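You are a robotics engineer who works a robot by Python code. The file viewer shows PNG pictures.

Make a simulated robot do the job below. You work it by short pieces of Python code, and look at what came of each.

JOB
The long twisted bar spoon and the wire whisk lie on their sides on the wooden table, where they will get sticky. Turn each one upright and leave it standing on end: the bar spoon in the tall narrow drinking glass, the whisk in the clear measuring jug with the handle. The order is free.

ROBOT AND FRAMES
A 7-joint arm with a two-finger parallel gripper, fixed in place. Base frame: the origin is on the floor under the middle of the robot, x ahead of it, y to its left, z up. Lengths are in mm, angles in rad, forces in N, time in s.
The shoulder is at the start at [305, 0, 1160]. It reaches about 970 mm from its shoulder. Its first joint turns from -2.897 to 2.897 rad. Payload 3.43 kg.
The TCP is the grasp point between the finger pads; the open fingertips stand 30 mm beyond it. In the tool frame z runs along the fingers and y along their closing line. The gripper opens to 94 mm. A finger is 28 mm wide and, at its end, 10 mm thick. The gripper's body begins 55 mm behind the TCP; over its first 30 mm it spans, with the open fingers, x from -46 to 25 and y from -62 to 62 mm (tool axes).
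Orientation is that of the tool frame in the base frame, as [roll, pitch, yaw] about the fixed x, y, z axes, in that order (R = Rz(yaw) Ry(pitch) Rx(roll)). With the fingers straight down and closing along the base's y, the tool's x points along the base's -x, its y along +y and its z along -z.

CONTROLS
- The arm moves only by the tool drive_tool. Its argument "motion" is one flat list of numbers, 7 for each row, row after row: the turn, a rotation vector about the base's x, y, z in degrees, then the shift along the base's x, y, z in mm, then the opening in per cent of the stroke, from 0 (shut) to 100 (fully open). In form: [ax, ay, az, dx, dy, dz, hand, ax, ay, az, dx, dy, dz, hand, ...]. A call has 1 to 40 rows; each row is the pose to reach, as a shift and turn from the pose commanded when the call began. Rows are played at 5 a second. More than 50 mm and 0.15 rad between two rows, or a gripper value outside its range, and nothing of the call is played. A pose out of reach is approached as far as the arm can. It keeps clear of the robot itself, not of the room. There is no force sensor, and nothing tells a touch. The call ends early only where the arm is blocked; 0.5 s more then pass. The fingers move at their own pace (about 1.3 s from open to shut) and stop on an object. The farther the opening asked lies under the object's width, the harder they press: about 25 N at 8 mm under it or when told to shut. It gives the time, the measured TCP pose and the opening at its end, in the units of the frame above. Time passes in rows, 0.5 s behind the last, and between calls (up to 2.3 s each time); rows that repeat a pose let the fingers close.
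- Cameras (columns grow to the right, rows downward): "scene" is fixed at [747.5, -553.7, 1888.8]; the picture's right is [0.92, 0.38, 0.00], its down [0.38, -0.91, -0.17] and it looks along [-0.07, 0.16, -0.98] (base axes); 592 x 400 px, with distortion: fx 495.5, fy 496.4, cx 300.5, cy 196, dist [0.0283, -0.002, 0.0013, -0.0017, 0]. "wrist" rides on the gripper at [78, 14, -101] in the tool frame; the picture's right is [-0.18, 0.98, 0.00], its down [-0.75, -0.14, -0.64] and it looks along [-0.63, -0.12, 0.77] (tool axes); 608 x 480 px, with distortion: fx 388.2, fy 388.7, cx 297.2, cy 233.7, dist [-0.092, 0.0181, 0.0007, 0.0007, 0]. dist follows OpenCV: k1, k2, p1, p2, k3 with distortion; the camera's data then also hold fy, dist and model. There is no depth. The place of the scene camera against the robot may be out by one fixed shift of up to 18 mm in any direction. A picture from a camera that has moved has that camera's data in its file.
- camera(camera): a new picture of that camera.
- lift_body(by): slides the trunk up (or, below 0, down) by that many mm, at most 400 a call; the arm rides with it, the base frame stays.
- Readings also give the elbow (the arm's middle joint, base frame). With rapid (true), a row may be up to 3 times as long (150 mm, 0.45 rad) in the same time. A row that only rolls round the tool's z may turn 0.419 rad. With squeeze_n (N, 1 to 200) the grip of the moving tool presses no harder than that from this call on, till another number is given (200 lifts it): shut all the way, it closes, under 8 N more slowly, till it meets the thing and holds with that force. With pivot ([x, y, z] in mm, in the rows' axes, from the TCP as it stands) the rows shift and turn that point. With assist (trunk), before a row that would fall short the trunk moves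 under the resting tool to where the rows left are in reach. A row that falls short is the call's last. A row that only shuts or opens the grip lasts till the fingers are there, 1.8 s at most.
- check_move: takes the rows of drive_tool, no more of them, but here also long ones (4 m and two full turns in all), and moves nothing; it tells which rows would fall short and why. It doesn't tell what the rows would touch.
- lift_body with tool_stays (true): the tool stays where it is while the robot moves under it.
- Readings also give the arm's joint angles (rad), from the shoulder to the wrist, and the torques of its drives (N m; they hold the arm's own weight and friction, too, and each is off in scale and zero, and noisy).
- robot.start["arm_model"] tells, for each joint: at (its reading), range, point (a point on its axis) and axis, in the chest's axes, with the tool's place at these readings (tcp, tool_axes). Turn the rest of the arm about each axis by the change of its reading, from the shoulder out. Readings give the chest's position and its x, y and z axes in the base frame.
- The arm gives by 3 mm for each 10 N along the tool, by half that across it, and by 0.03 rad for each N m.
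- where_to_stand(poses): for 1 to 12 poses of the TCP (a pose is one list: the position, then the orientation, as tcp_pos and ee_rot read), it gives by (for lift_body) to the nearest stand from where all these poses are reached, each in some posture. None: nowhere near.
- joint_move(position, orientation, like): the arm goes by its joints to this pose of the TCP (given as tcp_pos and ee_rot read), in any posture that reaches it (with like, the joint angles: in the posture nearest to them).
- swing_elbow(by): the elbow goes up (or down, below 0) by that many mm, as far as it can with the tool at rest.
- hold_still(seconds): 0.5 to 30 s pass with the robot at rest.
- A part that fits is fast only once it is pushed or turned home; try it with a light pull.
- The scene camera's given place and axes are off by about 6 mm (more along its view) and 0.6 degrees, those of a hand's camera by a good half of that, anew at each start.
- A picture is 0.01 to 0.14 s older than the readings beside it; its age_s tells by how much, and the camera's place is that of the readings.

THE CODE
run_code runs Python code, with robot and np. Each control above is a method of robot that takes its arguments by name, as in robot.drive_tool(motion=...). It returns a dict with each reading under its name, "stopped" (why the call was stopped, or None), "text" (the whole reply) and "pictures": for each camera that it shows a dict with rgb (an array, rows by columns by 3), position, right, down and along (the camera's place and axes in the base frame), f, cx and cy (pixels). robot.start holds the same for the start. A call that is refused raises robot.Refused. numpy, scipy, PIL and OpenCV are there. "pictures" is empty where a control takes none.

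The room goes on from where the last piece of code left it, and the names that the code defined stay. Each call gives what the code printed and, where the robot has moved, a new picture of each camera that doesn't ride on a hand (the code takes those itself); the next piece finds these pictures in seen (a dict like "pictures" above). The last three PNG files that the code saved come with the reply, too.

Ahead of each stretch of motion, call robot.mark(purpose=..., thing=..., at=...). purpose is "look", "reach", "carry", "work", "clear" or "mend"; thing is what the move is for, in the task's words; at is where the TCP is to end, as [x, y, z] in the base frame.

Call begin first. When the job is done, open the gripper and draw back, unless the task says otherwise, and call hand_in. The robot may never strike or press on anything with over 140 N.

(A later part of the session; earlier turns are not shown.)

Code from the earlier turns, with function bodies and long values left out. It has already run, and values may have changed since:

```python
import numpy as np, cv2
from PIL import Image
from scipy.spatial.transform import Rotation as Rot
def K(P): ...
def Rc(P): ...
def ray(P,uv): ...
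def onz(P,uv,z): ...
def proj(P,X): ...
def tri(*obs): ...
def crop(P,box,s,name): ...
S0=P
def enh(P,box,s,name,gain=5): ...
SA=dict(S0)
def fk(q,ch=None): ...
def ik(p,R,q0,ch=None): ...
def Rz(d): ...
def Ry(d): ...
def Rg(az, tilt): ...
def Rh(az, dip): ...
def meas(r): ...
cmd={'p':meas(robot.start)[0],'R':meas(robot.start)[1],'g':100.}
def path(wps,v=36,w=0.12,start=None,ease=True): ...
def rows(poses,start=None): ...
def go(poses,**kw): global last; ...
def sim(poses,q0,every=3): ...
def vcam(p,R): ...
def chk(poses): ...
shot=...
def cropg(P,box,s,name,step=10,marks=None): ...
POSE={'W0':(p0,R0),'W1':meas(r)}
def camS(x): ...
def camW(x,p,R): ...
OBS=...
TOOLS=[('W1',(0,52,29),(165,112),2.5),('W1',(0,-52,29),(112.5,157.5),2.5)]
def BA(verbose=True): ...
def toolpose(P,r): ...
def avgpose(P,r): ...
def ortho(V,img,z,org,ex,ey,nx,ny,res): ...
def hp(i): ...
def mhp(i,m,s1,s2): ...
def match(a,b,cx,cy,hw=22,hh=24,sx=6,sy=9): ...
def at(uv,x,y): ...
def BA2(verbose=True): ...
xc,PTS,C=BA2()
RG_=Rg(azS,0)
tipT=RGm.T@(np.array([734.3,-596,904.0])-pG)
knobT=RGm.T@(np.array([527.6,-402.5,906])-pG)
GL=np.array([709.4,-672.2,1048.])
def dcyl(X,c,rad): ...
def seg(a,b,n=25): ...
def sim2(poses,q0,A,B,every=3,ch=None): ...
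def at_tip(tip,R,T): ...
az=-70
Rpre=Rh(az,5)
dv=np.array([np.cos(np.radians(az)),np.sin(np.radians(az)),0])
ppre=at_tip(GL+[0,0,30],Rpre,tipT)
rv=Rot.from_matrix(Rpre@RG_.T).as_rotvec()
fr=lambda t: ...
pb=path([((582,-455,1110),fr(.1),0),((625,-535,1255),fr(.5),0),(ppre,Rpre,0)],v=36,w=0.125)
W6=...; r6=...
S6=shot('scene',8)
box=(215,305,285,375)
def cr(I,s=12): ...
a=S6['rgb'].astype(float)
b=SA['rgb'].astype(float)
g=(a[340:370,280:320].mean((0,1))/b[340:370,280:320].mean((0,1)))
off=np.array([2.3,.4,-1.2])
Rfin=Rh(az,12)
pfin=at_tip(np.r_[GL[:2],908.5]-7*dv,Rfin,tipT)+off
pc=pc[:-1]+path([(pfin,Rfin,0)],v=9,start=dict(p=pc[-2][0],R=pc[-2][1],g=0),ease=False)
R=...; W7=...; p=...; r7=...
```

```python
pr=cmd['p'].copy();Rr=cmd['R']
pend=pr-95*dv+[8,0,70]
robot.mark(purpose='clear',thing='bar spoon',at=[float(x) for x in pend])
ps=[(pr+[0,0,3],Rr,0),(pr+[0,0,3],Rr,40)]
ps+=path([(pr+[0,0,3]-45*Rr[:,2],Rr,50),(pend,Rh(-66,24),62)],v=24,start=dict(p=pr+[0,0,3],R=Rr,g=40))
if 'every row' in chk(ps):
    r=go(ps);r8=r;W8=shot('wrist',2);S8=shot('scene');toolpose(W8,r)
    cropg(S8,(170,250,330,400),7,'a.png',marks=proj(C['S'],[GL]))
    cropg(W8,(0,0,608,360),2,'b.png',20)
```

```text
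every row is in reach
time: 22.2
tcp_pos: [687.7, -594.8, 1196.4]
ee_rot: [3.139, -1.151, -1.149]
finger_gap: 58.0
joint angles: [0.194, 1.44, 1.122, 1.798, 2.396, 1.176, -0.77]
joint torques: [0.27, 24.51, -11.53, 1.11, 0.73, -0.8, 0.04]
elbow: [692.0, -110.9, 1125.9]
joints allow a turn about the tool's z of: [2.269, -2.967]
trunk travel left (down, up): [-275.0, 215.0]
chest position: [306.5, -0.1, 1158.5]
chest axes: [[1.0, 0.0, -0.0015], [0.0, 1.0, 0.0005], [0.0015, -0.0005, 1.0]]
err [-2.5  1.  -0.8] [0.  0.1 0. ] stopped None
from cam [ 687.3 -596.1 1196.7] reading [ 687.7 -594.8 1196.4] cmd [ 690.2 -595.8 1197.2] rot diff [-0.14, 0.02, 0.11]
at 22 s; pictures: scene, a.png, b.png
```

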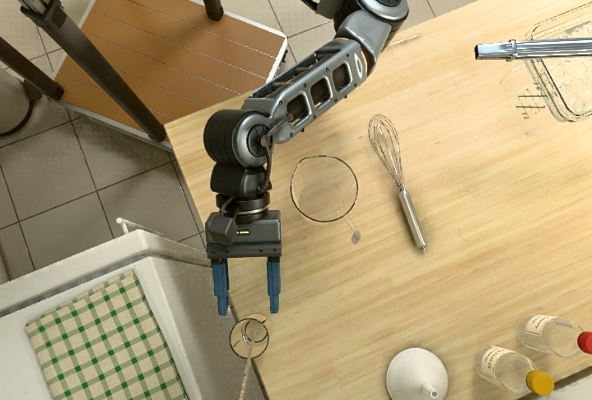

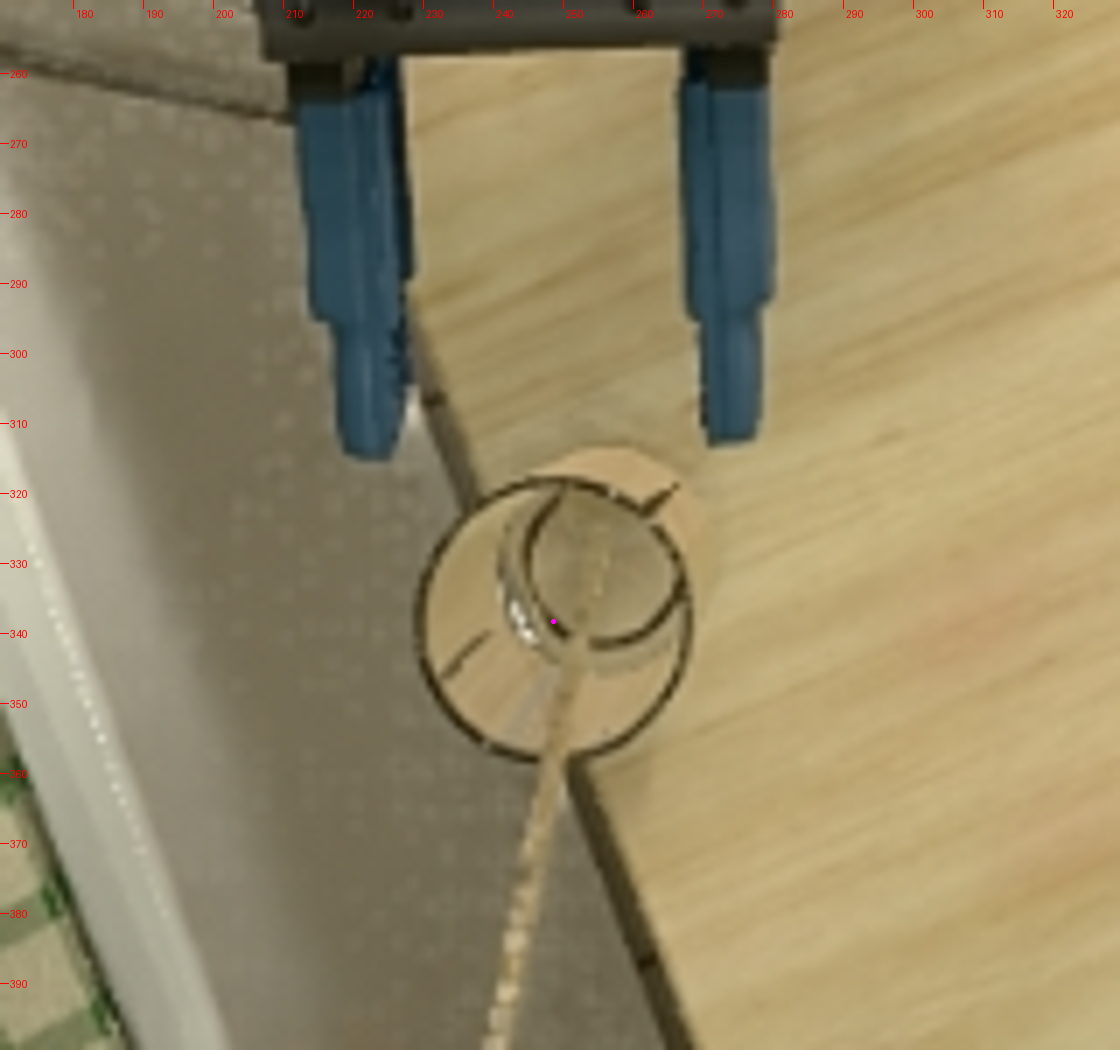

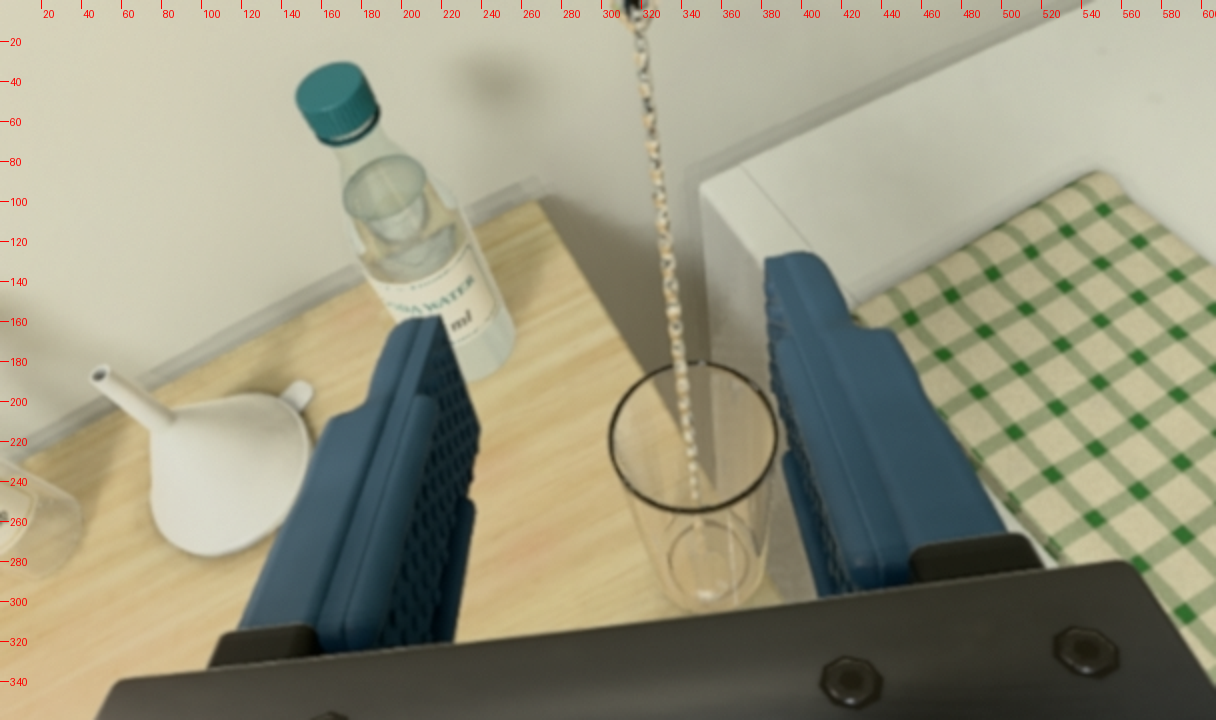

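```python
POSE['W8']=avgpose(W8,r8);POSE['W6']=avgpose(W6,r6);POSE['W7']=avgpose(W7,r7)
OBS['grim']['o'].append(('W8',(345.8,217.8),1.5))
TOOLS+=[('W6',(14,0,30),(223.3,387.3),1.2),('W7',(14,0,30),(242.2,377.2),1.2)]
xc,PTS,C=BA2();zt=xc[12]
cropg(SA,(355,105,440,262),8,'a.png')
for n,uv,z in [('wtip',(377,113.5),zt+33),('wneck',(402,191),zt+19),('wend',(421.7,245.5),zt+11),('ring',(423.5,251.5),zt+11),('tongs',(475,52),1080),('jughandle',(358,240),1030),('spout',(301.5,159),1043)]: print(n,onz(C['S'],uv,z))
Hn=onz(C['S'],(402,191),zt+19);He=onz(C['S'],(421.7,245.5),zt+11);Wt=onz(C['S'],(377,113.5),zt+33)
a_=(He-Hn)/np.linalg.norm(He-Hn);azW=np.degrees(np.arctan2(a_[1],a_[0]));print(azW,np.linalg.norm(He-Hn),np.linalg.norm(Hn-Wt))
GW=Hn+55*a_;GW[2]=932;RW=Rh(azW,90)
wT=RW.T@(Wt-GW);eT=RW.T@(He-GW);print(GW,wT,eT)
JG=PTS['jrim'].copy()
pa=path([((800,-490,1170),Rh(-58,55),62),(GW+[12,-14,120],Rh(azW,88),55),(GW,RW,50)])
q=sim2(pa,r8['joint angles'],np.array([0,62,-55.]),np.array([0,-62,-55.]))
for azf in (-45,-65):
    dvf=np.array([np.cos(np.radians(azf)),np.sin(np.radians(azf)),0]);Rp=Rh(azf,5);Rf=Rh(azf,17)
    pb=path([(GW+[-5,0,130],Rh(azW,80),0),((830,-380,1260),Rh((azW+azf)/2,40),0),(at_tip(JG+[0,0,30],Rp,wT),Rp,0),(at_tip(np.r_[JG[:2],905]-8*dvf,Rf,wT),Rf,0)],start=dict(p=GW,R=RW,g=0))
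    print(azf,len(pb));sim2(pb,q,wT,eT);chk(pa[1::2]+pb)
```

```text
cost 29.38881794882174 scene [-3.8 -6.8 -4.1] [0.03, -0.62, -0.26] wrist [-1.2 -1.7  3.6] [0.31, 0.01, 0.21] zt 898.302584659202 1.267006518622478 w,tip [13.5 29.7]
[('corner', 'S', [-0.3, -0.6]), ('corner', 'W0', [-0.4, 0.9]), ('knob', 'S', [-0.3, -0.4]), ('knob', 'W0', [0.6, 0.7]), ('knob', 'W2', [-0.7, 1.9]), ('knot', 'S', [0.0, -0.1]), ('knot', 'W1', [-0.1, 0.1]), ('neck', 'S', [0.2, -0.8]), ('neck', 'W1', [-0.6, 0.8]), ('grim', 'S', [-0.0, -0.2]), ('grim', 'W1', [-0.2, -0.1]), ('grim', 'W8', [-0.6, -0.5]), ('gbot', 'S', [0.0, -0.0]), ('gbot', 'W1', [-0.0, 0.0]), ('wneck', 'S', [0.0, 0.3]), ('wneck', 'W1', [0.4, -0.7]), ('jrim', 'S', [0.0, -0.0]), ('jrim', 'W1', [-0.6, 0.1]), ('tip', (1, 47, 30), [-1.7, 0.7]), ('tip', (-1, 47, 30), [-1.1, 0.4]), ('tip', (1, -47, 30), [1.4, -1.6]), ('tip', (-1, -47, 30), [1.6, 0.2]), ('tip', (1, 22.45, 30), [-2.3, 0.5]), ('tip', (1, -22.45, 30), [2.2, -0.5]), ('tip', (-1, -22.45, 30), [2.1, 0.4]), ('tipS', 'W1', [-2.7, -3.0]), ('tipS', 'W1', [-1.6, -3.9]), ('tipS', 'W6', [-0.6, 0.8]), ('tipS', 'W7', [-0.3, -0.1])]
corner [ 371.7 -368.1  898.2] [1.2 1.2 1.3]
knob [ 527.9 -403.8  905. ] [1.1 1.  1.5]
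knot [ 717.1 -623.9  898.3] [1.4 1.3 1.3]
neck [ 710.4 -569.7  901.5] [1.9 1.6 2.3]
grim [ 707.9 -672.7 1047.8] [0.9 1.  1.5]
gbot [ 709.  -673.8  905.7] [1.6 1.6 2.5]
wneck [ 873.2 -318.   917.7] [2.5 2.  3.3]
jrim [ 729.6 -395.7 1042.4] [1.4 1.4 3.5]
wtip [ 769.8 -191.5  931.3]
wneck [ 873.  -317.4  917.3]
wend [ 947.5 -402.7  909.3]
ring [ 954.7 -412.4  909.3]
tongs [ 883.6  -80.6 1080. ]
jughandle [ 817.3 -455.2 1030. ]
spout [ 674.  -362.6 1043. ]
-48.89087752084538 113.53286703805901 163.3829313116475
[ 909.1 -358.7  932. ] [-217.6   -5.     0.7] [58.4 -0.  22.7]
0 [ 698.6 -587.7 1197. ] [0.18, 1.45, 1.12, 1.77, 2.35, 1.19, -0.74] 0.0 elb [ 694.6 -106.7 1128.1] tip [ 621.7 -568.6 1221.5] obj-jug 189 obj-gl 199 arm-jug 188
3 [ 762.3 -526.4 1184. ] [0.11, 1.53, 1.09, 1.63, 2.05, 1.39, -0.59] 0.0 elb [ 702.5  -78.6 1160.3] tip [ 689.1 -521.9 1222.7] obj-jug 182 obj-gl 212 arm-jug 184
6 [ 831.9 -460.5 1154.4] [0.08, 1.57, 1.1, 1.4, 1.86, 1.59, -0.43] 0.0 elb [ 704.3  -66.  1179.1] tip [ 766.5 -473.7 1203.6] obj-jug 163 obj-gl 234 arm-jug 165
9 [ 905.8 -392.9 1092.9] [0.09, 1.58, 1.17, 1.07, 1.8, 1.73, -0.22] 0.0 elb [ 703.3  -72.4 1177.9] tip [ 851.2 -423.1 1147.5] obj-jug 123 obj-gl 273 arm-jug 152
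12 [ 920.4 -364.7 1010.4] [0.11, 1.51, 1.25, 0.94, 1.82, 1.77, -0.17] 0.0 elb [ 701.5  -82.6 1146.7] tip [ 872.9 -404.6 1065.4] obj-jug 87 obj-gl 282 arm-jug 135
15 [ 909.1 -358.7  932. ] [0.08, 1.4, 1.3, 1.02, 1.86, 1.7, -0.2] 0.0 elb [ 699.9  -68.9 1100.6] tip [ 862.4 -399.5  987. ] obj-jug 73 obj-gl 281 arm-jug 123
-45 22
0 [ 909.1 -358.7  944.5] [0.07, 1.41, 1.29, 1.04, 1.86, 1.71, -0.21] 0.0 elb [ 701.3  -64.8 1105.4] tip [ 769.8 -191.6  940.2] obj-jug 102 obj-gl 328 arm-jug 122
3 [ 905.5 -358.7 1040.8] [0.01, 1.5, 1.21, 1.18, 1.83, 1.74, -0.28] 0.0 elb [ 707.9  -40.5 1144.2] tip [ 767.7 -193.3 1008.6] obj-jug 99 obj-gl 325 arm-jug 127
6 [ 885.1 -363.4 1153.6] [-0.09, 1.56, 1.07, 1.43, 1.86, 1.66, -0.42] 0.0 elb [ 709.9   -0.1 1173.6] tip [ 758.3 -214.1 1058.9] obj-jug 98 obj-gl 328 arm-jug 183
9 [ 840.5 -376.7 1249.9] [-0.14, 1.59, 0.96, 1.69, 1.99, 1.55, -0.61] 0.0 elb [ 708.5   23.  1188.4] tip [ 740.7 -261.5 1094.6] obj-jug 91 obj-gl 342 arm-jug 249
12 [ 782.6 -393.2 1278.7] [-0.16, 1.52, 0.95, 1.99, 2.29, 1.45, -0.84] 0.0 elb [ 709.    31.3 1160.2] tip [ 723.9 -324.4 1080.7] obj-jug 40 obj-gl 307 arm-jug 259
15 [ 739.  -412.4 1289.2] [-0.12, 1.42, 1.02, 2.19, 2.72, 1.38, -1.0] 0.0 elb [ 707.8   16.  1118.5] tip [ 729.4 -395.7 1072.4] obj-jug 30 obj-gl 246 arm-jug 252
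18 [ 744.4 -428.1 1216.9] [-0.12, 1.35, 1.12, 2.17, 2.72, 1.39, -1.0] 0.0 elb [ 703.3   11.9 1086.7] tip [ 716.2 -392.8 1004.1] obj-jug 0 obj-gl 233 arm-jug 186
21 [ 765.  -438.1 1113.3] [-0.16, 1.21, 1.27, 2.13, 2.82, 1.29, -0.99] 0.0 elb [ 687.2   23.3 1027.4] tip [ 724.  -390.1  905. ] obj-jug 0 obj-gl 209 arm-jug 87
every row is in reach
-65 22
0 [ 909.  -358.7  944.6] [0.07, 1.41, 1.29, 1.04, 1.86, 1.71, -0.21] 0.0 elb [ 701.3  -64.8 1105.5] tip [ 769.8 -191.6  940.3] obj-jug 102 obj-gl 328 arm-jug 122
3 [ 905.4 -358.7 1041.6] [0.01, 1.5, 1.2, 1.18, 1.83, 1.74, -0.28] 0.0 elb [ 707.9  -40.4 1144.6] tip [ 767.7 -193.4 1009.2] obj-jug 99 obj-gl 325 arm-jug 128
6 [ 884.8 -363.5 1155.2] [-0.09, 1.55, 1.06, 1.42, 1.83, 1.65, -0.35] 0.0 elb [ 710.     1.7 1171.4] tip [ 767.7 -207.  1059.6] obj-jug 103 obj-gl 324 arm-jug 186
9 [ 840.  -376.9 1250.8] [-0.15, 1.56, 0.92, 1.67, 1.9, 1.5, -0.44] 0.0 elb [ 708.9   27.4 1177.4] tip [ 758.9 -248.8 1094.7] obj-jug 103 obj-gl 342 arm-jug 250
12 [ 779.5 -393.7 1278.8] [-0.17, 1.43, 0.87, 1.95, 2.09, 1.32, -0.56] 0.0 elb [ 707.    39.8 1128.9] tip [ 737.6 -313.9 1080.7] obj-jug 44 obj-gl 312 arm-jug 259
15 [ 732.9 -414.4 1289.2] [-0.14, 1.26, 0.87, 2.14, 2.38, 1.1, -0.61] 0.0 elb [ 696.6   25.9 1059.2] tip [ 729.6 -395.7 1072.4] obj-jug 30 obj-gl 246 arm-jug 252
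18 [ 736.  -433.9 1217.4] [-0.14, 1.19, 0.97, 2.13, 2.4, 1.12, -0.59] 0.0 elb [ 688.8   22.9 1032.2] tip [ 721.6 -391.2 1004.5] obj-jug 0 obj-gl 229 arm-jug 186
21 [ 748.4 -447.6 1113.3] [-0.18, 1.05, 1.11, 2.09, 2.49, 1.06, -0.52] 0.0 elb [664.3  29.8 975. ] tip [ 726.3 -388.5  905. ] obj-jug 0 obj-gl 192 arm-jug 87
every row is in reach
at 22 s; pictures: scene, a.png
```

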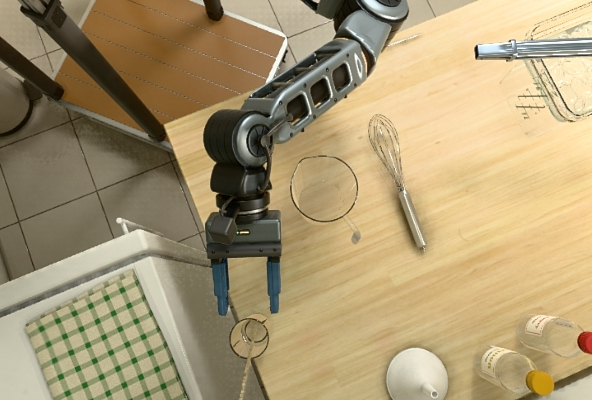

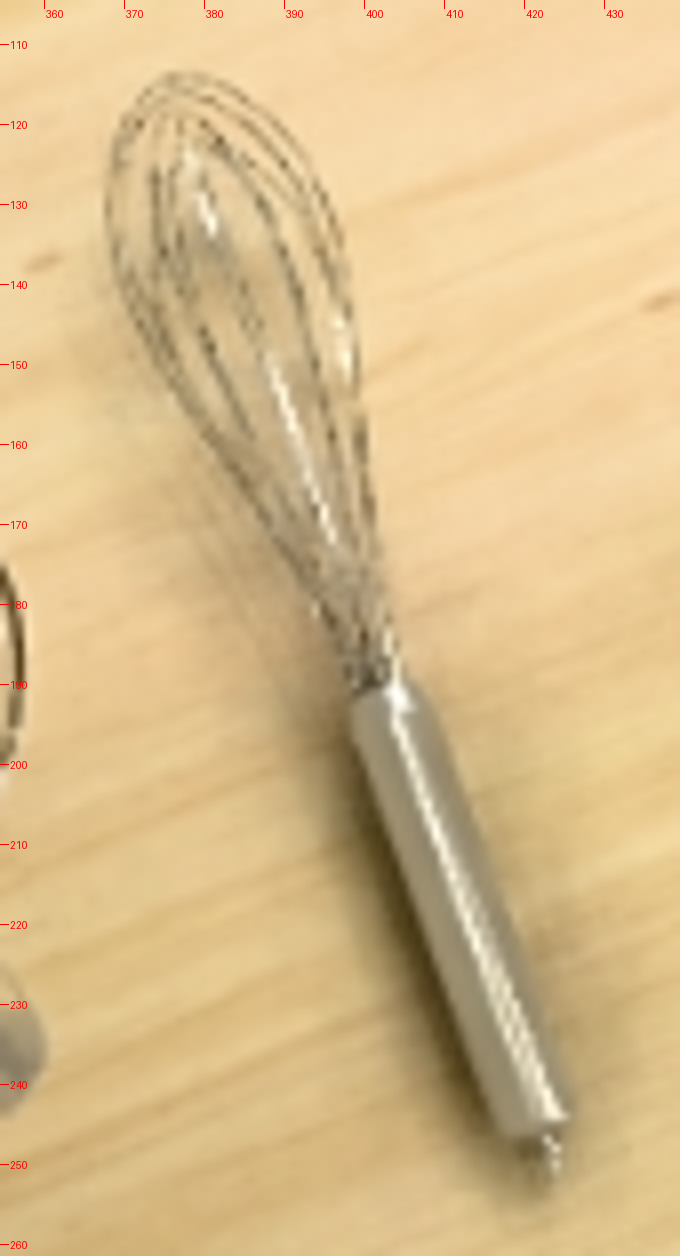

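```python
pW=GW+[-2,-8,125]
pa=path([((800,-492,1172),Rh(-58,55),62),(pW,Rh(azW,86),58)],v=36,w=0.12)
sim2(pa,r8['joint angles'],np.array([0,62,-55.]),np.array([0,-62,-55.]),2)
if 'every row' in chk(pa):
    robot.mark(purpose='reach',thing='wire whisk',at=[float(x) for x in GW])
    r=go(pa);r9=r;W9=shot('wrist');S9=shot('scene');toolpose(W9,r)
    POSE['W9']=avgpose(W9,r);V=camW(xc,*POSE['W9'])
    th=np.linspace(0,6.28,30);circ=lambda c,rad:np.array(c)+np.c_[rad*np.cos(th),rad*np.sin(th),0*th]
    cropg(W9,(0,0,608,360),3,'a.png',20,marks=proj(V,np.vstack([[Hn,He,Wt],circ(np.r_[JG[:2],zt],44)])))
```

```text
0 [ 698.4 -588.6 1197. ] [0.18, 1.45, 1.12, 1.77, 2.35, 1.19, -0.74] 0.0 elb [ 694.4 -107.3 1127.9] tip [ 621.5 -569.4 1221.4] obj-jug 189 obj-gl 199 arm-jug 187
2 [ 737.9 -553.  1191.8] [0.14, 1.5, 1.09, 1.69, 2.16, 1.3, -0.65] 0.0 elb [ 700.1  -89.3 1149.8] tip [ 662.9 -542.2 1225.3] obj-jug 186 obj-gl 207 arm-jug 191
4 [ 780.3 -512.3 1179.4] [0.11, 1.55, 1.09, 1.57, 1.99, 1.45, -0.55] 0.0 elb [ 702.7  -76.9 1168.8] tip [ 708.8 -512.4 1221.3] obj-jug 181 obj-gl 215 arm-jug 181
6 [ 819.3 -471.4 1161.9] [0.09, 1.58, 1.1, 1.43, 1.88, 1.58, -0.46] 0.0 elb [ 703.7  -69.3 1180. ] tip [ 752.7 -482.6 1209.9] obj-jug 169 obj-gl 229 arm-jug 170
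8 [ 855.8 -430.4 1129.7] [0.07, 1.58, 1.13, 1.3, 1.82, 1.68, -0.38] 0.0 elb [ 704.7  -63.7 1178.9] tip [ 795.4 -452.  1182.1] obj-jug 142 obj-gl 244 arm-jug 150
10 [ 889.7 -389.4 1085.1] [0.07, 1.56, 1.18, 1.14, 1.79, 1.76, -0.29] 0.0 elb [ 704.9  -64.4 1171.2] tip [ 836.3 -421.5 1139.7] obj-jug 109 obj-gl 265 arm-jug 136
12 [ 907.1 -366.7 1057. ] [0.08, 1.55, 1.22, 1.04, 1.79, 1.8, -0.23] 0.0 elb [ 704.3  -68.8 1165.4] tip [ 857.9 -404.6 1111.9] obj-jug 98 obj-gl 281 arm-jug 137
every row is in reach
time: 25.1
tcp_pos: [906.2, -364.4, 1060.7]
ee_rot: [3.141, -0.069, -0.853]
finger_gap: 55.0
joint angles: [0.068, 1.576, 1.237, 1.058, 1.752, 1.794, -0.244]
joint torques: [0.09, 28.33, -8.88, 1.48, 0.15, -0.3, 0.1]
elbow: [704.2, -63.5, 1167.5]
joints allow a turn about the tool's z of: [3.142, -2.793]
trunk travel left (down, up): [-275.0, 215.0]
chest position: [307.2, -0.3, 1153.2]
chest axes: [[1.0, 0.0, -0.0018], [0.0, 1.0, 0.0003], [0.0018, -0.0003, 1.0]]
err [-0.9  2.3  3.7] [0.  0.1 0. ] stopped None
from cam [ 903.8 -366.2 1058.9] reading [ 906.2 -364.4 1060.7] cmd [ 907.1 -366.7 1057. ] rot diff [-0.1, 0.04, 0.06]
at 25 s; pictures: scene, a.png
```

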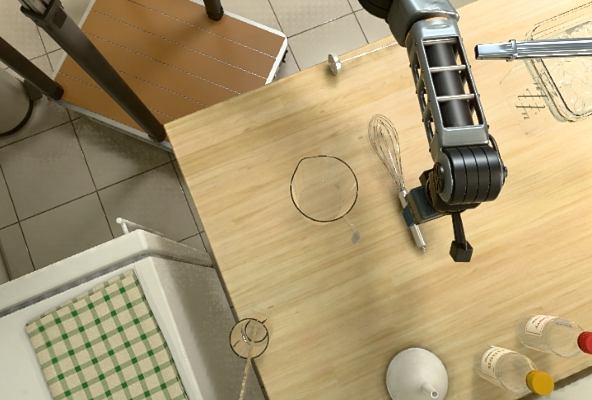

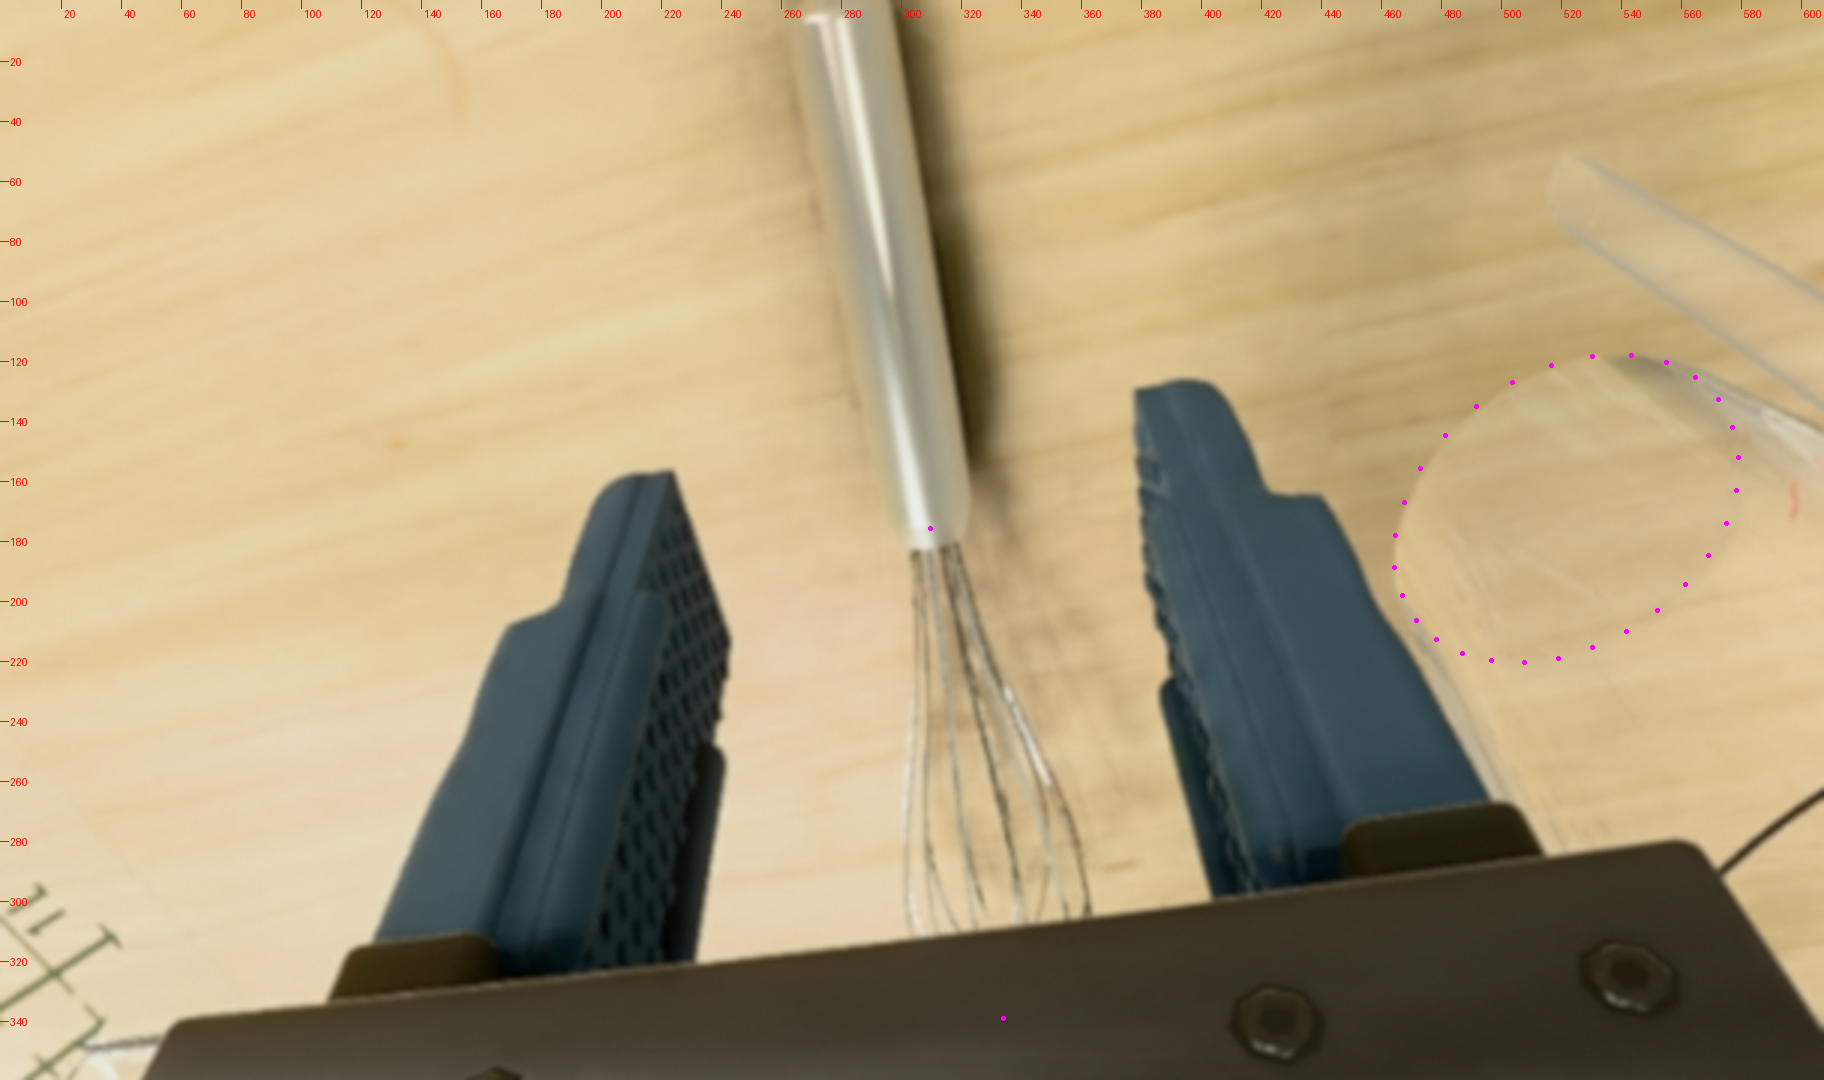

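```python
V=camW(xc,*POSE['W9'])
A1=onz(V,(282,20),zt+11.5);A2=onz(V,(309,160),zt+18);A3=onz(V,(331.5,302),zt+29)
print(A1,A2,A3,'dia',np.linalg.norm(onz(V,(264.5,23),zt+11.5)-onz(V,(299.5,17),zt+11.5)),'balloon',np.linalg.norm(onz(V,(301,307),zt+29)-onz(V,(362,297),zt+29)))
dW=A1-A3;azW=np.degrees(np.arctan2(dW[1],dW[0]));print(azW,np.degrees(np.arctan2((A1-A2)[1],(A1-A2)[0])))
a_=np.array([np.cos(np.radians(azW)),np.sin(np.radians(azW)),0])
mid=(A1+A2)/2;GW=mid+a_*((Hn+58*a_-mid)@a_);GW[2]=932.5;RW=Rh(azW,92);print(GW)
off=np.array([2,-1.3,-2.5])
pa=path([(GW+off+[0,0,40],RW,52),(GW+off,RW,46)],v=24)
if 'every row' in chk(pa):
    r=go(pa);r10=r;W10=shot('wrist',2);toolpose(W10,r)
    cropg(W10,(100,0,520,340),3,'a.png',20)
```

```text
[ 938.4 -393.7  909.8] [ 879.4 -327.   916.3] [ 796.3 -227.8  927.3] dia 20.88240527998708 balloon 53.54606469611592
-49.414199240356275 -48.486275116408805
[ 910.2 -361.9  932.5]
every row is in reach
time: 27.1
tcp_pos: [910.8, -362.4, 931.3]
ee_rot: [3.138, 0.036, -0.857]
finger_gap: 43.4
joint angles: [0.105, 1.44, 1.351, 0.956, 1.796, 1.707, -0.176]
joint torques: [-0.9, 29.17, -8.44, 2.25, 0.05, -0.11, 0.13]
elbow: [698.7, -79.8, 1115.2]
joints allow a turn about the tool's z of: [3.142, -2.967]
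trunk travel left (down, up): [-270.0, 220.0]
chest position: [307.3, -0.4, 1153.2]
chest axes: [[1.0, 0.0, -0.0018], [0.0, 1.0, 0.0004], [0.0018, -0.0004, 1.0]]
err [-1.4  0.8  1.3] [-0.1  0.2  0.3] stopped None
from cam [ 909.6 -362.4  930.3] reading [ 910.8 -362.4  931.3] cmd [ 912.2 -363.2  930. ] rot diff [-0.06, 0.03, -0.11]
at 27 s; pictures: scene, a.png
```

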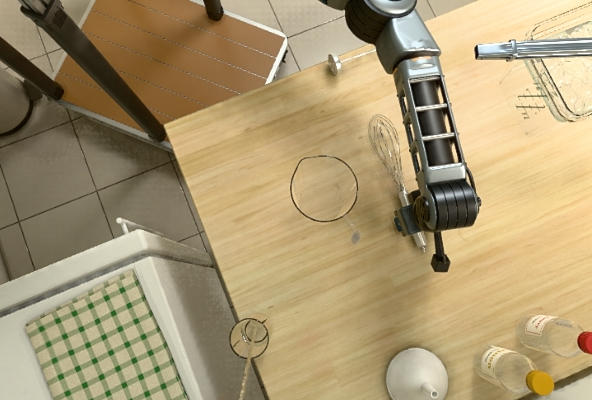

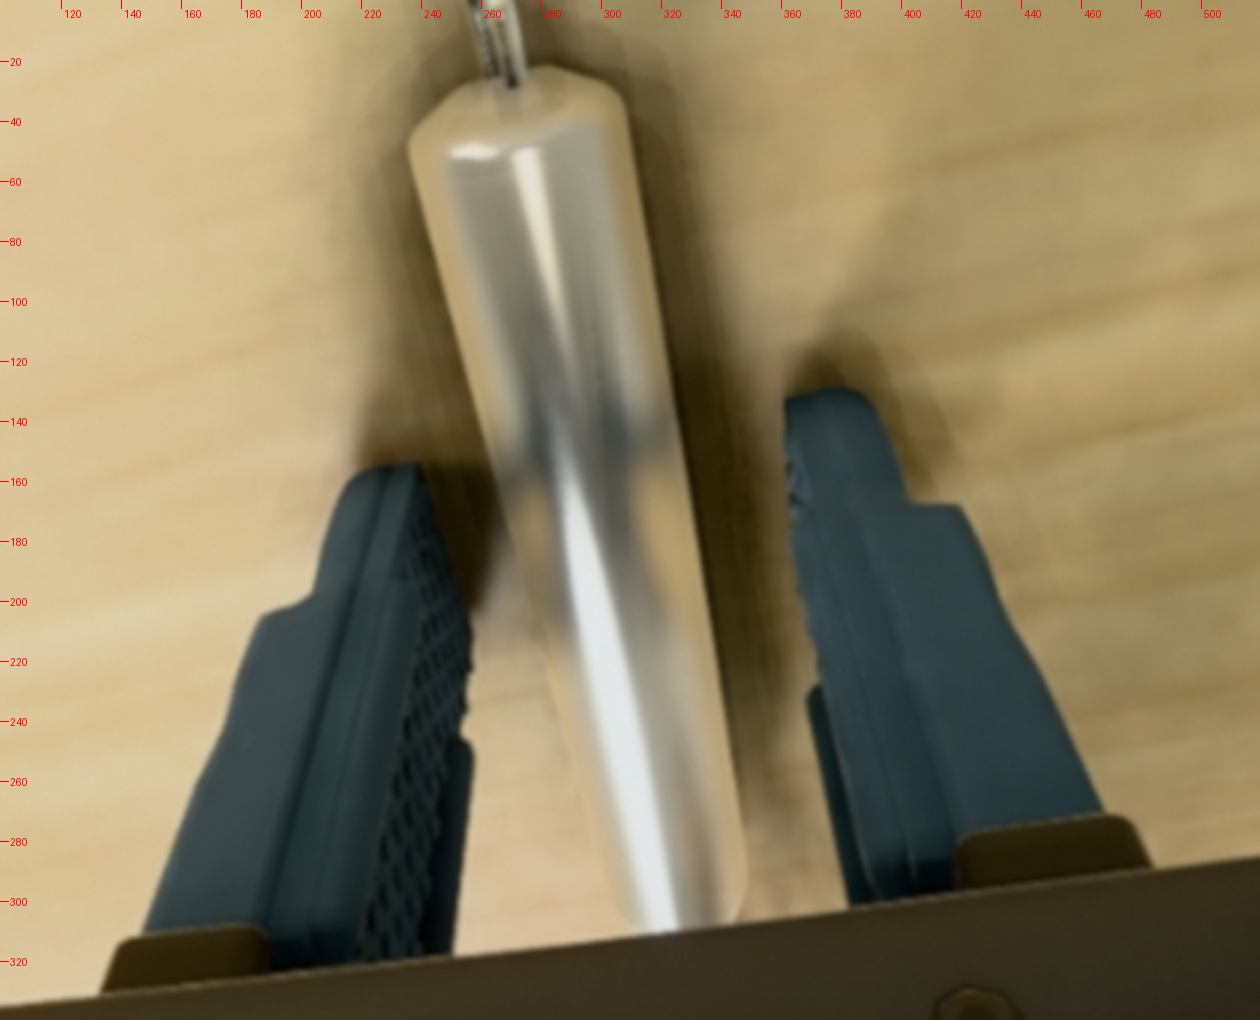

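```python
r=go([(cmd['p'],cmd['R'],0)]);r11=r;W11=shot('wrist',2);S11=shot('scene')
pG,RGm=avgpose(W11,r11)
wT=RGm.T@(Wt-pG);eT=RGm.T@(He-pG);print(wT,eT)
cropg(W11,(100,0,520,340),2,'a.png',20)
cropg(S11,(355,105,460,275),6,'b.png',marks=proj(C['S'],[Wt,He]))
axT=(eT-wT)/np.linalg.norm(eT-wT)
def Rlean(azt,lean_az,lean):
    # whisk axis leaning by 'lean' toward lean_az, fingers toward azt
    R=Rh(azt,0);v=R@axT
    w=np.array([np.sin(np.radians(lean))*np.cos(np.radians(lean_az)),np.sin(np.radians(lean))*np.sin(np.radians(lean_az)),np.cos(np.radians(lean))])
    ax=np.cross(v,w);return Rot.from_rotvec(ax/np.linalg.norm(ax)*np.arccos(v@w)).as_matrix()@R
for dz in (0,110):
  for azt,laz in ((-50,-105),(-62,-105)):
    ch=np.array(r['chest position'])+[0,0,dz];Rp=Rlean(azt,laz,8);Rf=Rlean(azt,laz,21)
    s0=dict(p=cmd['p']+[0,0,110],R=cmd['R'],g=0)
    q0,_=ik(s0['p'],s0['R'],np.array(r['joint angles']),ch)
    pb=path([((835,-380,1250),Rh((azW+azt)/2,45),0),(at_tip(JG+[0,0,30],Rp,wT),Rp,0),(at_tip(np.r_[JG[:2],905],Rf,wT),Rf,0)],start=s0)
    print(dz,azt,len(pb));sim2(pb,q0,wT,eT,6,ch)
```

```text
time: 28.0
tcp_pos: [909.8, -362.3, 931.9]
ee_rot: [-3.136, 0.038, -0.86]
finger_gap: 19.5
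joint angles: [0.106, 1.442, 1.354, 0.962, 1.801, 1.707, -0.182]
joint torques: [-0.44, 30.03, -8.55, 1.74, 0.07, 0.01, 0.14]
elbow: [698.7, -79.8, 1115.2]
joints allow a turn about the tool's z of: [3.142, -2.967]
trunk travel left (down, up): [-270.0, 220.0]
chest position: [307.2, -0.4, 1153.2]
chest axes: [[1.0, 0.0, -0.0018], [0.0, 1.0, 0.0003], [0.0018, -0.0003, 1.0]]
err [-2.4  0.9  1.9] [ 0.3 -0.1  0.1] stopped None
[-220.3   -6.     8.5] [56.3 -2.8 20.4]
0 -50 21
0 [ 909.9 -363.5 1054.3] [0.11, 1.59, 1.27, 0.95, 1.73, 1.82, -0.18] 0.0 elb [ 701.5  -81.9 1175.3] tip [ 771.2 -192.4 1044.7] obj-jug 102 obj-gl 327 arm-jug 140
6 [ 849.7 -376.6 1234.8] [-0.12, 1.65, 1.01, 1.57, 1.85, 1.56, -0.52] 0.0 elb [ 706.9   17.4 1205.4] tip [ 745.1 -244.2 1092.8] obj-jug 102 obj-gl 341 arm-jug 241
12 [ 727.9 -403.1 1287.7] [-0.17, 1.51, 0.99, 2.17, 2.45, 1.37, -0.9] 0.0 elb [ 708.8   37.1 1150.4] tip [ 718.4 -356.4 1072.3] obj-jug 30 obj-gl 280 arm-jug 258
18 [ 695.7 -449.6 1167.5] [-0.18, 1.66, 1.49, 2.27, 2.86, 1.23, -1.26] 2.0 elb [ 707.1   34.3 1193.7] tip [ 727.8 -394.   956.4] obj-jug 0 obj-gl 207 arm-jug 133
19 [ 695.1 -457.1 1130.6] [-0.15, 1.72, 1.6, 2.25, 2.86, 1.21, -1.34] 10.3 elb [ 705.7   22.8 1212.4] tip [ 728.9 -395.1  921.6] obj-jug 0 obj-gl 189 arm-jug 98
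20 [ 695.  -460.7 1112.9] [-0.13, 1.76, 1.66, 2.24, 2.86, 1.21, -1.39] 14.2 elb [ 703.7   13.8 1226.8] tip [ 729.6 -395.7  905. ] obj-jug 0 obj-gl 180 arm-jug 81
0 -62 21
0 [ 910.  -363.6 1054.2] [0.11, 1.59, 1.27, 0.95, 1.73, 1.82, -0.18] 0.0 elb [ 701.4  -82.1 1175.2] tip [ 772.  -191.7 1044.7] obj-jug 103 obj-gl 327 arm-jug 140
6 [ 850.7 -376.4 1233.4] [-0.13, 1.63, 1.0, 1.55, 1.81, 1.55, -0.42] 0.0 elb [ 707.5   18.3 1200. ] tip [ 756.8 -234.9 1092.7] obj-jug 110 obj-gl 339 arm-jug 240
12 [ 730.6 -401.1 1288. ] [-0.19, 1.42, 0.91, 2.13, 2.28, 1.24, -0.69] 0.0 elb [ 706.3   45.7 1118.5] tip [ 723.6 -352.4 1073. ] obj-jug 31 obj-gl 284 arm-jug 259
18 [ 698.3 -446.9 1168.6] [-0.16, 1.21, 1.16, 2.24, 2.65, 1.14, -0.64] 0.0 elb [ 688.9   27.6 1026.7] tip [ 727.7 -393.8  956.5] obj-jug 0 obj-gl 207 arm-jug 137
20 [ 697.7 -458.2 1114.1] [-0.17, 1.14, 1.26, 2.22, 2.75, 1.11, -0.61] 0.0 elb [677.4  27.  996.3] tip [ 729.6 -395.7  905. ] obj-jug 0 obj-gl 180 arm-jug 84
110 -50 21
0 [ 909.9 -363.5 1054.3] [0.09, 1.45, 1.34, 1.0, 1.8, 1.69, -0.2] 0.0 elb [ 701.9  -71.5 1223.5] tip [ 771.2 -192.4 1044.7] obj-jug 102 obj-gl 327 arm-jug 140
6 [ 849.7 -376.6 1234.8] [-0.18, 1.47, 1.13, 1.72, 1.99, 1.47, -0.57] 0.0 elb [ 708.1   38.  1241.6] tip [ 745.1 -244.2 1092.8] obj-jug 102 obj-gl 341 arm-jug 241
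12 [ 727.9 -403.1 1287.7] [-0.22, 1.28, 1.16, 2.27, 2.69, 1.32, -0.89] 0.0 elb [ 694.4   49.5 1162.5] tip [ 718.4 -356.4 1072.3] obj-jug 30 obj-gl 280 arm-jug 258
14 [ 706.4 -415.7 1290.4] [-0.17, 1.15, 1.14, 2.32, 2.86, 1.26, -0.79] 11.2 elb [ 679.9   30.5 1113. ] tip [ 729.2 -395.1 1072. ] obj-jug 30 obj-gl 247 arm-jug 250
15 [ 702.7 -423.  1277.2] [-0.2, 1.23, 1.23, 2.31, 2.86, 1.25, -0.87] 12.6 elb [ 689.9   39.2 1142.9] tip [ 727.8 -393.5 1060.1] obj-jug 18 obj-gl 245 arm-jug 239
16 [ 699.6 -431.1 1250.3] [-0.2, 1.23, 1.28, 2.3, 2.86, 1.25, -0.86] 17.8 elb [ 689.4   39.1 1141.4] tip [ 727.1 -392.8 1034.8] obj-jug 0 obj-gl 238 arm-jug 213
17 [ 697.2 -440.  1212.6] [-0.18, 1.08, 1.26, 2.28, 2.86, 1.23, -0.68] 25.8 elb [ 668.1   27.3 1086.2] tip [ 727.  -393.   999.2] obj-jug 0 obj-gl 225 arm-jug 177
18 [ 695.7 -449.6 1167.5] [1.9, 1.04, -1.56, 2.24, 2.86, 1.21, 1.46] 29.0 elb [ 231.5 -341.4 1061. ] tip [ 727.8 -394.   956.4] obj-jug 0 obj-gl 207 arm-jug 133
19 [ 695.1 -457.1 1130.6] [1.91, 1.39, -1.83, 2.2, 2.86, 1.19, 1.93] 21.7 elb [ 212.1 -384.6 1182.2] tip [ 728.9 -395.1  921.6] obj-jug 0 obj-gl 189 arm-jug 98
20 [ 695.  -460.7 1112.9] [1.9, 1.42, -1.88, 2.18, 2.86, 1.17, 2.0] 18.1 elb [ 214.3 -387.  1191.5] tip [ 729.6 -395.7  905. ] obj-jug 0 obj-gl 180 arm-jug 81
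110 -62 21
0 [ 910.  -363.6 1054.2] [0.09, 1.45, 1.34, 1.0, 1.8, 1.69, -0.19] 0.0 elb [ 701.9  -71.6 1223.4] tip [ 772.  -191.7 1044.7] obj-jug 103 obj-gl 327 arm-jug 140
6 [ 850.7 -376.4 1233.4] [-0.18, 1.46, 1.11, 1.69, 1.93, 1.45, -0.46] 0.0 elb [ 707.6   40.  1237. ] tip [ 756.8 -234.9 1092.7] obj-jug 110 obj-gl 339 arm-jug 240
12 [ 730.6 -401.1 1288. ] [-0.25, 1.2, 1.08, 2.23, 2.48, 1.16, -0.67] 0.0 elb [ 684.2   63.1 1135.3] tip [ 723.6 -352.4 1073. ] obj-jug 31 obj-gl 284 arm-jug 259
18 [ 698.3 -446.9 1168.6] [-0.25, 0.96, 1.34, 2.24, 2.86, 1.01, -0.55] 0.0 elb [ 640.    45.5 1040.7] tip [ 727.7 -393.8  956.5] obj-jug 0 obj-gl 207 arm-jug 137
20 [ 697.7 -458.2 1114.1] [-0.11, 0.58, 1.09, 2.18, 2.86, 1.04, -0.09] 0.0 elb [542.5  -8.3 936.2] tip [ 729.6 -395.7  905. ] obj-jug 0 obj-gl 180 arm-jug 84
at 28 s; pictures: scene, a.png, b.png
```

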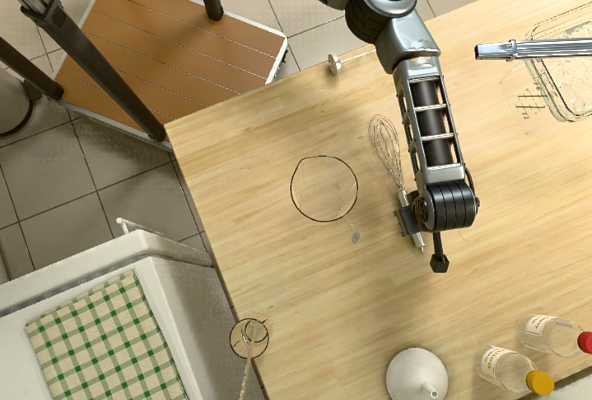

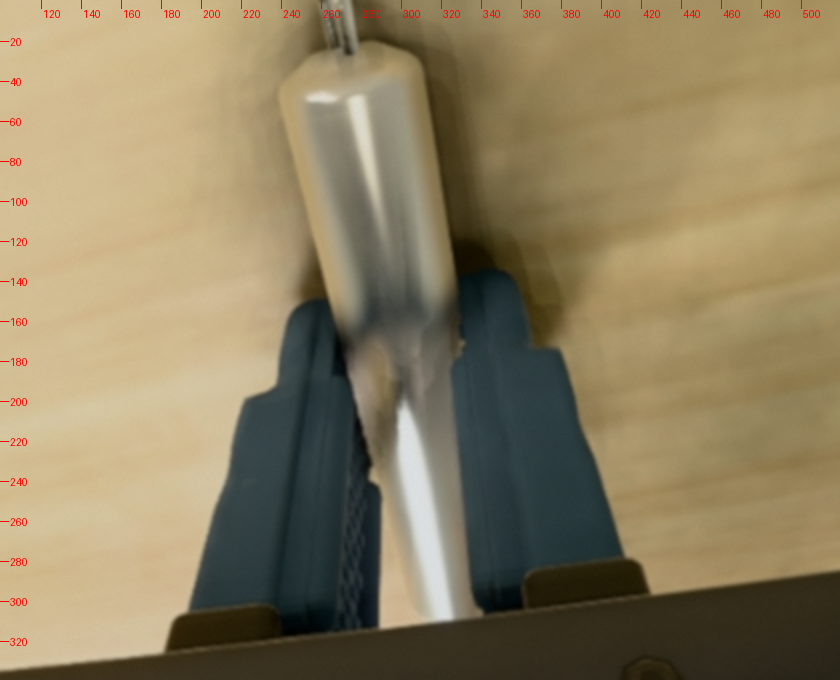

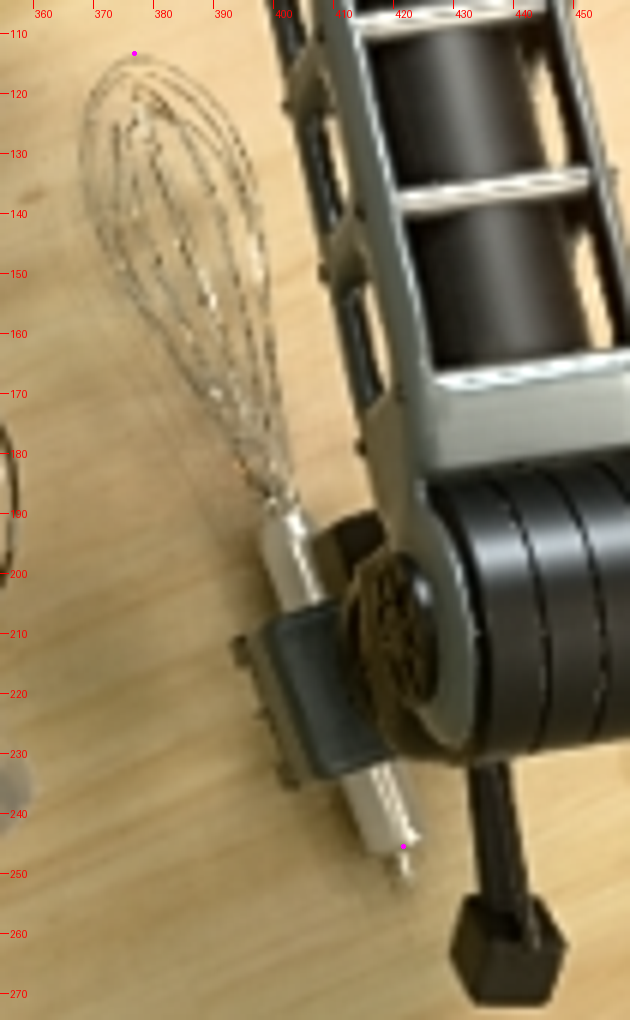

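```python
wT=np.array([-220,-4,10.]);eT=np.array([56,0,20.4]);axT=(eT-wT)/np.linalg.norm(eT-wT)
ch=np.array(r11['chest position'])
def dirv(a): return np.array([np.cos(np.radians(a)),np.sin(np.radians(a)),0])
def plan(azt,laz):
    Rp=Rlean(azt,laz,9);Rf=Rlean(azt,laz,19)
    pp=at_tip(JG+[0,0,28]-6*dirv(laz),Rp,wT);pf=at_tip(np.r_[JG[:2],906]-9*dirv(laz),Rf,wT)
    pb=path([(cmd['p']+[-2,0,45],cmd['R'],0),(cmd['p']+[-12,-2,150],Rh(azW-2,78),0),((838,-385,1245),Rh((azW+azt)/2,45),0),(pp,Rp,0)],v=34,w=0.11)
    pc=path([(pf,Rf,0)],start=dict(p=pp,R=Rp,g=0))
    return pb,pc
for azt,laz in ((-58,-85),(-65,-95),(-72,-95)):
    pb,pc=plan(azt,laz);print(azt,laz,len(pb));sim2(pb+pc,r11['joint angles'],wT,eT,4,ch);chk(pb+pc)
```

```text
-58 -85 18
0 [ 911.8 -363.2  941.7] [0.12, 1.45, 1.35, 0.94, 1.79, 1.71, -0.17] 0.0 elb [ 699.8  -83.6 1116.3] tip [ 771.6 -193.4  939.4] obj-jug 102 obj-gl 326 arm-jug 126
4 [ 902.  -364.8 1067.2] [0.0, 1.56, 1.23, 1.18, 1.76, 1.71, -0.26] 0.0 elb [ 708.5  -38.1 1163.8] tip [ 770.5 -195.1 1018.2] obj-jug 96 obj-gl 316 arm-jug 136
8 [ 862.6 -377.6 1207.5] [-0.11, 1.62, 1.04, 1.51, 1.82, 1.56, -0.42] 0.0 elb [ 708.3   12.7 1194.2] tip [ 759.6 -234.9 1075.1] obj-jug 98 obj-gl 329 arm-jug 219
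12 [ 802.1 -393.6 1269. ] [-0.18, 1.54, 0.95, 1.86, 2.05, 1.35, -0.61] 0.0 elb [ 708.1   43.  1165.9] tip [ 748.5 -303.4 1075.4] obj-jug 47 obj-gl 316 arm-jug 255
16 [ 729.3 -407.7 1289.5] [-0.18, 1.39, 0.94, 2.17, 2.45, 1.21, -0.77] 0.0 elb [ 705.4   39.5 1104. ] tip [ 731.4 -381.9 1070.8] obj-jug 28 obj-gl 259 arm-jug 255
20 [ 723.  -423.1 1220.7] [-0.18, 1.28, 1.06, 2.22, 2.58, 1.18, -0.76] 0.0 elb [ 697.2   37.4 1058.3] tip [ 729.  -388.4 1003.2] obj-jug 0 obj-gl 236 arm-jug 187
24 [ 724.8 -443.7 1118.7] [-0.19, 1.16, 1.24, 2.2, 2.71, 1.15, -0.71] 0.0 elb [ 680.8   35.7 1006.4] tip [ 728.9 -386.7  906. ] obj-jug 0 obj-gl 195 arm-jug 90
every row is in reach
-65 -95 19
0 [ 911.9 -363.2  941.2] [0.12, 1.45, 1.35, 0.94, 1.79, 1.71, -0.17] 0.0 elb [ 699.8  -83.6 1116.1] tip [ 771.6 -193.4  938.9] obj-jug 102 obj-gl 326 arm-jug 126
4 [ 902.8 -364.6 1061.1] [0.01, 1.56, 1.23, 1.17, 1.76, 1.72, -0.26] 0.0 elb [ 708.3  -40.6 1161.9] tip [ 770.5 -194.6 1015.3] obj-jug 96 obj-gl 317 arm-jug 134
8 [ 868.3 -375.8 1194.7] [-0.11, 1.61, 1.05, 1.47, 1.79, 1.58, -0.36] 0.0 elb [ 708.7    9.5 1190.8] tip [ 766.4 -225.3 1070.2] obj-jug 101 obj-gl 324 arm-jug 211
12 [ 812.7 -390.9 1262.7] [-0.18, 1.54, 0.93, 1.79, 1.94, 1.36, -0.48] 0.0 elb [ 708.2   41.5 1166.2] tip [ 757.4 -286.8 1076.7] obj-jug 63 obj-gl 323 arm-jug 252
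16 [ 741.2 -404.3 1288.2] [-0.19, 1.38, 0.89, 2.1, 2.25, 1.15, -0.6] 0.0 elb [ 704.3   46.6 1100.8] tip [ 738.5 -365.9 1071.3] obj-jug 29 obj-gl 273 arm-jug 257
20 [ 718.1 -415.2 1253.5] [-0.19, 1.27, 0.96, 2.19, 2.41, 1.1, -0.61] 0.0 elb [ 696.1   41.6 1055.6] tip [ 730.2 -389.  1035.1] obj-jug 0 obj-gl 245 arm-jug 218
24 [ 715.9 -440.2 1130.1] [-0.21, 1.11, 1.17, 2.2, 2.58, 1.07, -0.54] 0.0 elb [673.1  41.4 989.6] tip [ 730.4 -386.9  916.9] obj-jug 0 obj-gl 200 arm-jug 101
25 [ 715.7 -442.5 1118.6] [-0.21, 1.1, 1.19, 2.2, 2.59, 1.06, -0.53] 0.0 elb [670.6  41.2 984. ] tip [ 730.4 -386.7  906. ] obj-jug 0 obj-gl 194 arm-jug 90
every row is in reach
-72 -95 19
0 [ 911.9 -363.2  941.3] [0.12, 1.45, 1.35, 0.94, 1.79, 1.71, -0.17] 0.0 elb [ 699.8  -83.6 1116.1] tip [ 771.6 -193.4  939. ] obj-jug 102 obj-gl 326 arm-jug 126
4 [ 902.6 -364.7 1062.6] [0.01, 1.56, 1.23, 1.17, 1.76, 1.72, -0.26] 0.0 elb [ 708.4  -40.1 1162.4] tip [ 770.5 -194.7 1016. ] obj-jug 96 obj-gl 317 arm-jug 134
8 [ 868.3 -375.8 1194.9] [-0.11, 1.61, 1.04, 1.46, 1.77, 1.57, -0.32] 0.0 elb [ 708.9    9.8 1189.2] tip [ 771.5 -222.1 1070.3] obj-jug 104 obj-gl 322 arm-jug 211
12 [ 813.4 -390.7 1262.6] [-0.18, 1.52, 0.91, 1.76, 1.88, 1.35, -0.39] 0.0 elb [ 708.4   41.3 1159.8] tip [ 764.3 -282.7 1077. ] obj-jug 68 obj-gl 324 arm-jug 252
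16 [ 742.9 -403.6 1288.3] [-0.19, 1.34, 0.85, 2.05, 2.11, 1.1, -0.46] 0.0 elb [ 702.3   46.8 1087.9] tip [ 740.4 -364.9 1071.5] obj-jug 29 obj-gl 274 arm-jug 258
20 [ 720.1 -414.4 1253.7] [-0.19, 1.23, 0.91, 2.14, 2.24, 1.03, -0.45] 0.0 elb [ 692.2   42.8 1041.7] tip [ 730.2 -389.  1035.1] obj-jug 0 obj-gl 245 arm-jug 219
24 [ 717.9 -439.4 1130.4] [-0.21, 1.07, 1.1, 2.15, 2.38, 1.01, -0.36] 0.0 elb [667.1  43.  977.2] tip [ 730.4 -386.9  916.9] obj-jug 0 obj-gl 200 arm-jug 102
25 [ 717.7 -441.7 1118.9] [-0.21, 1.06, 1.12, 2.15, 2.39, 1.01, -0.35] 0.0 elb [664.4  42.8 971.7] tip [ 730.4 -386.7  906. ] obj-jug 0 obj-gl 194 arm-jug 91
every row is in reach
at 28 s; pictures: scene
```

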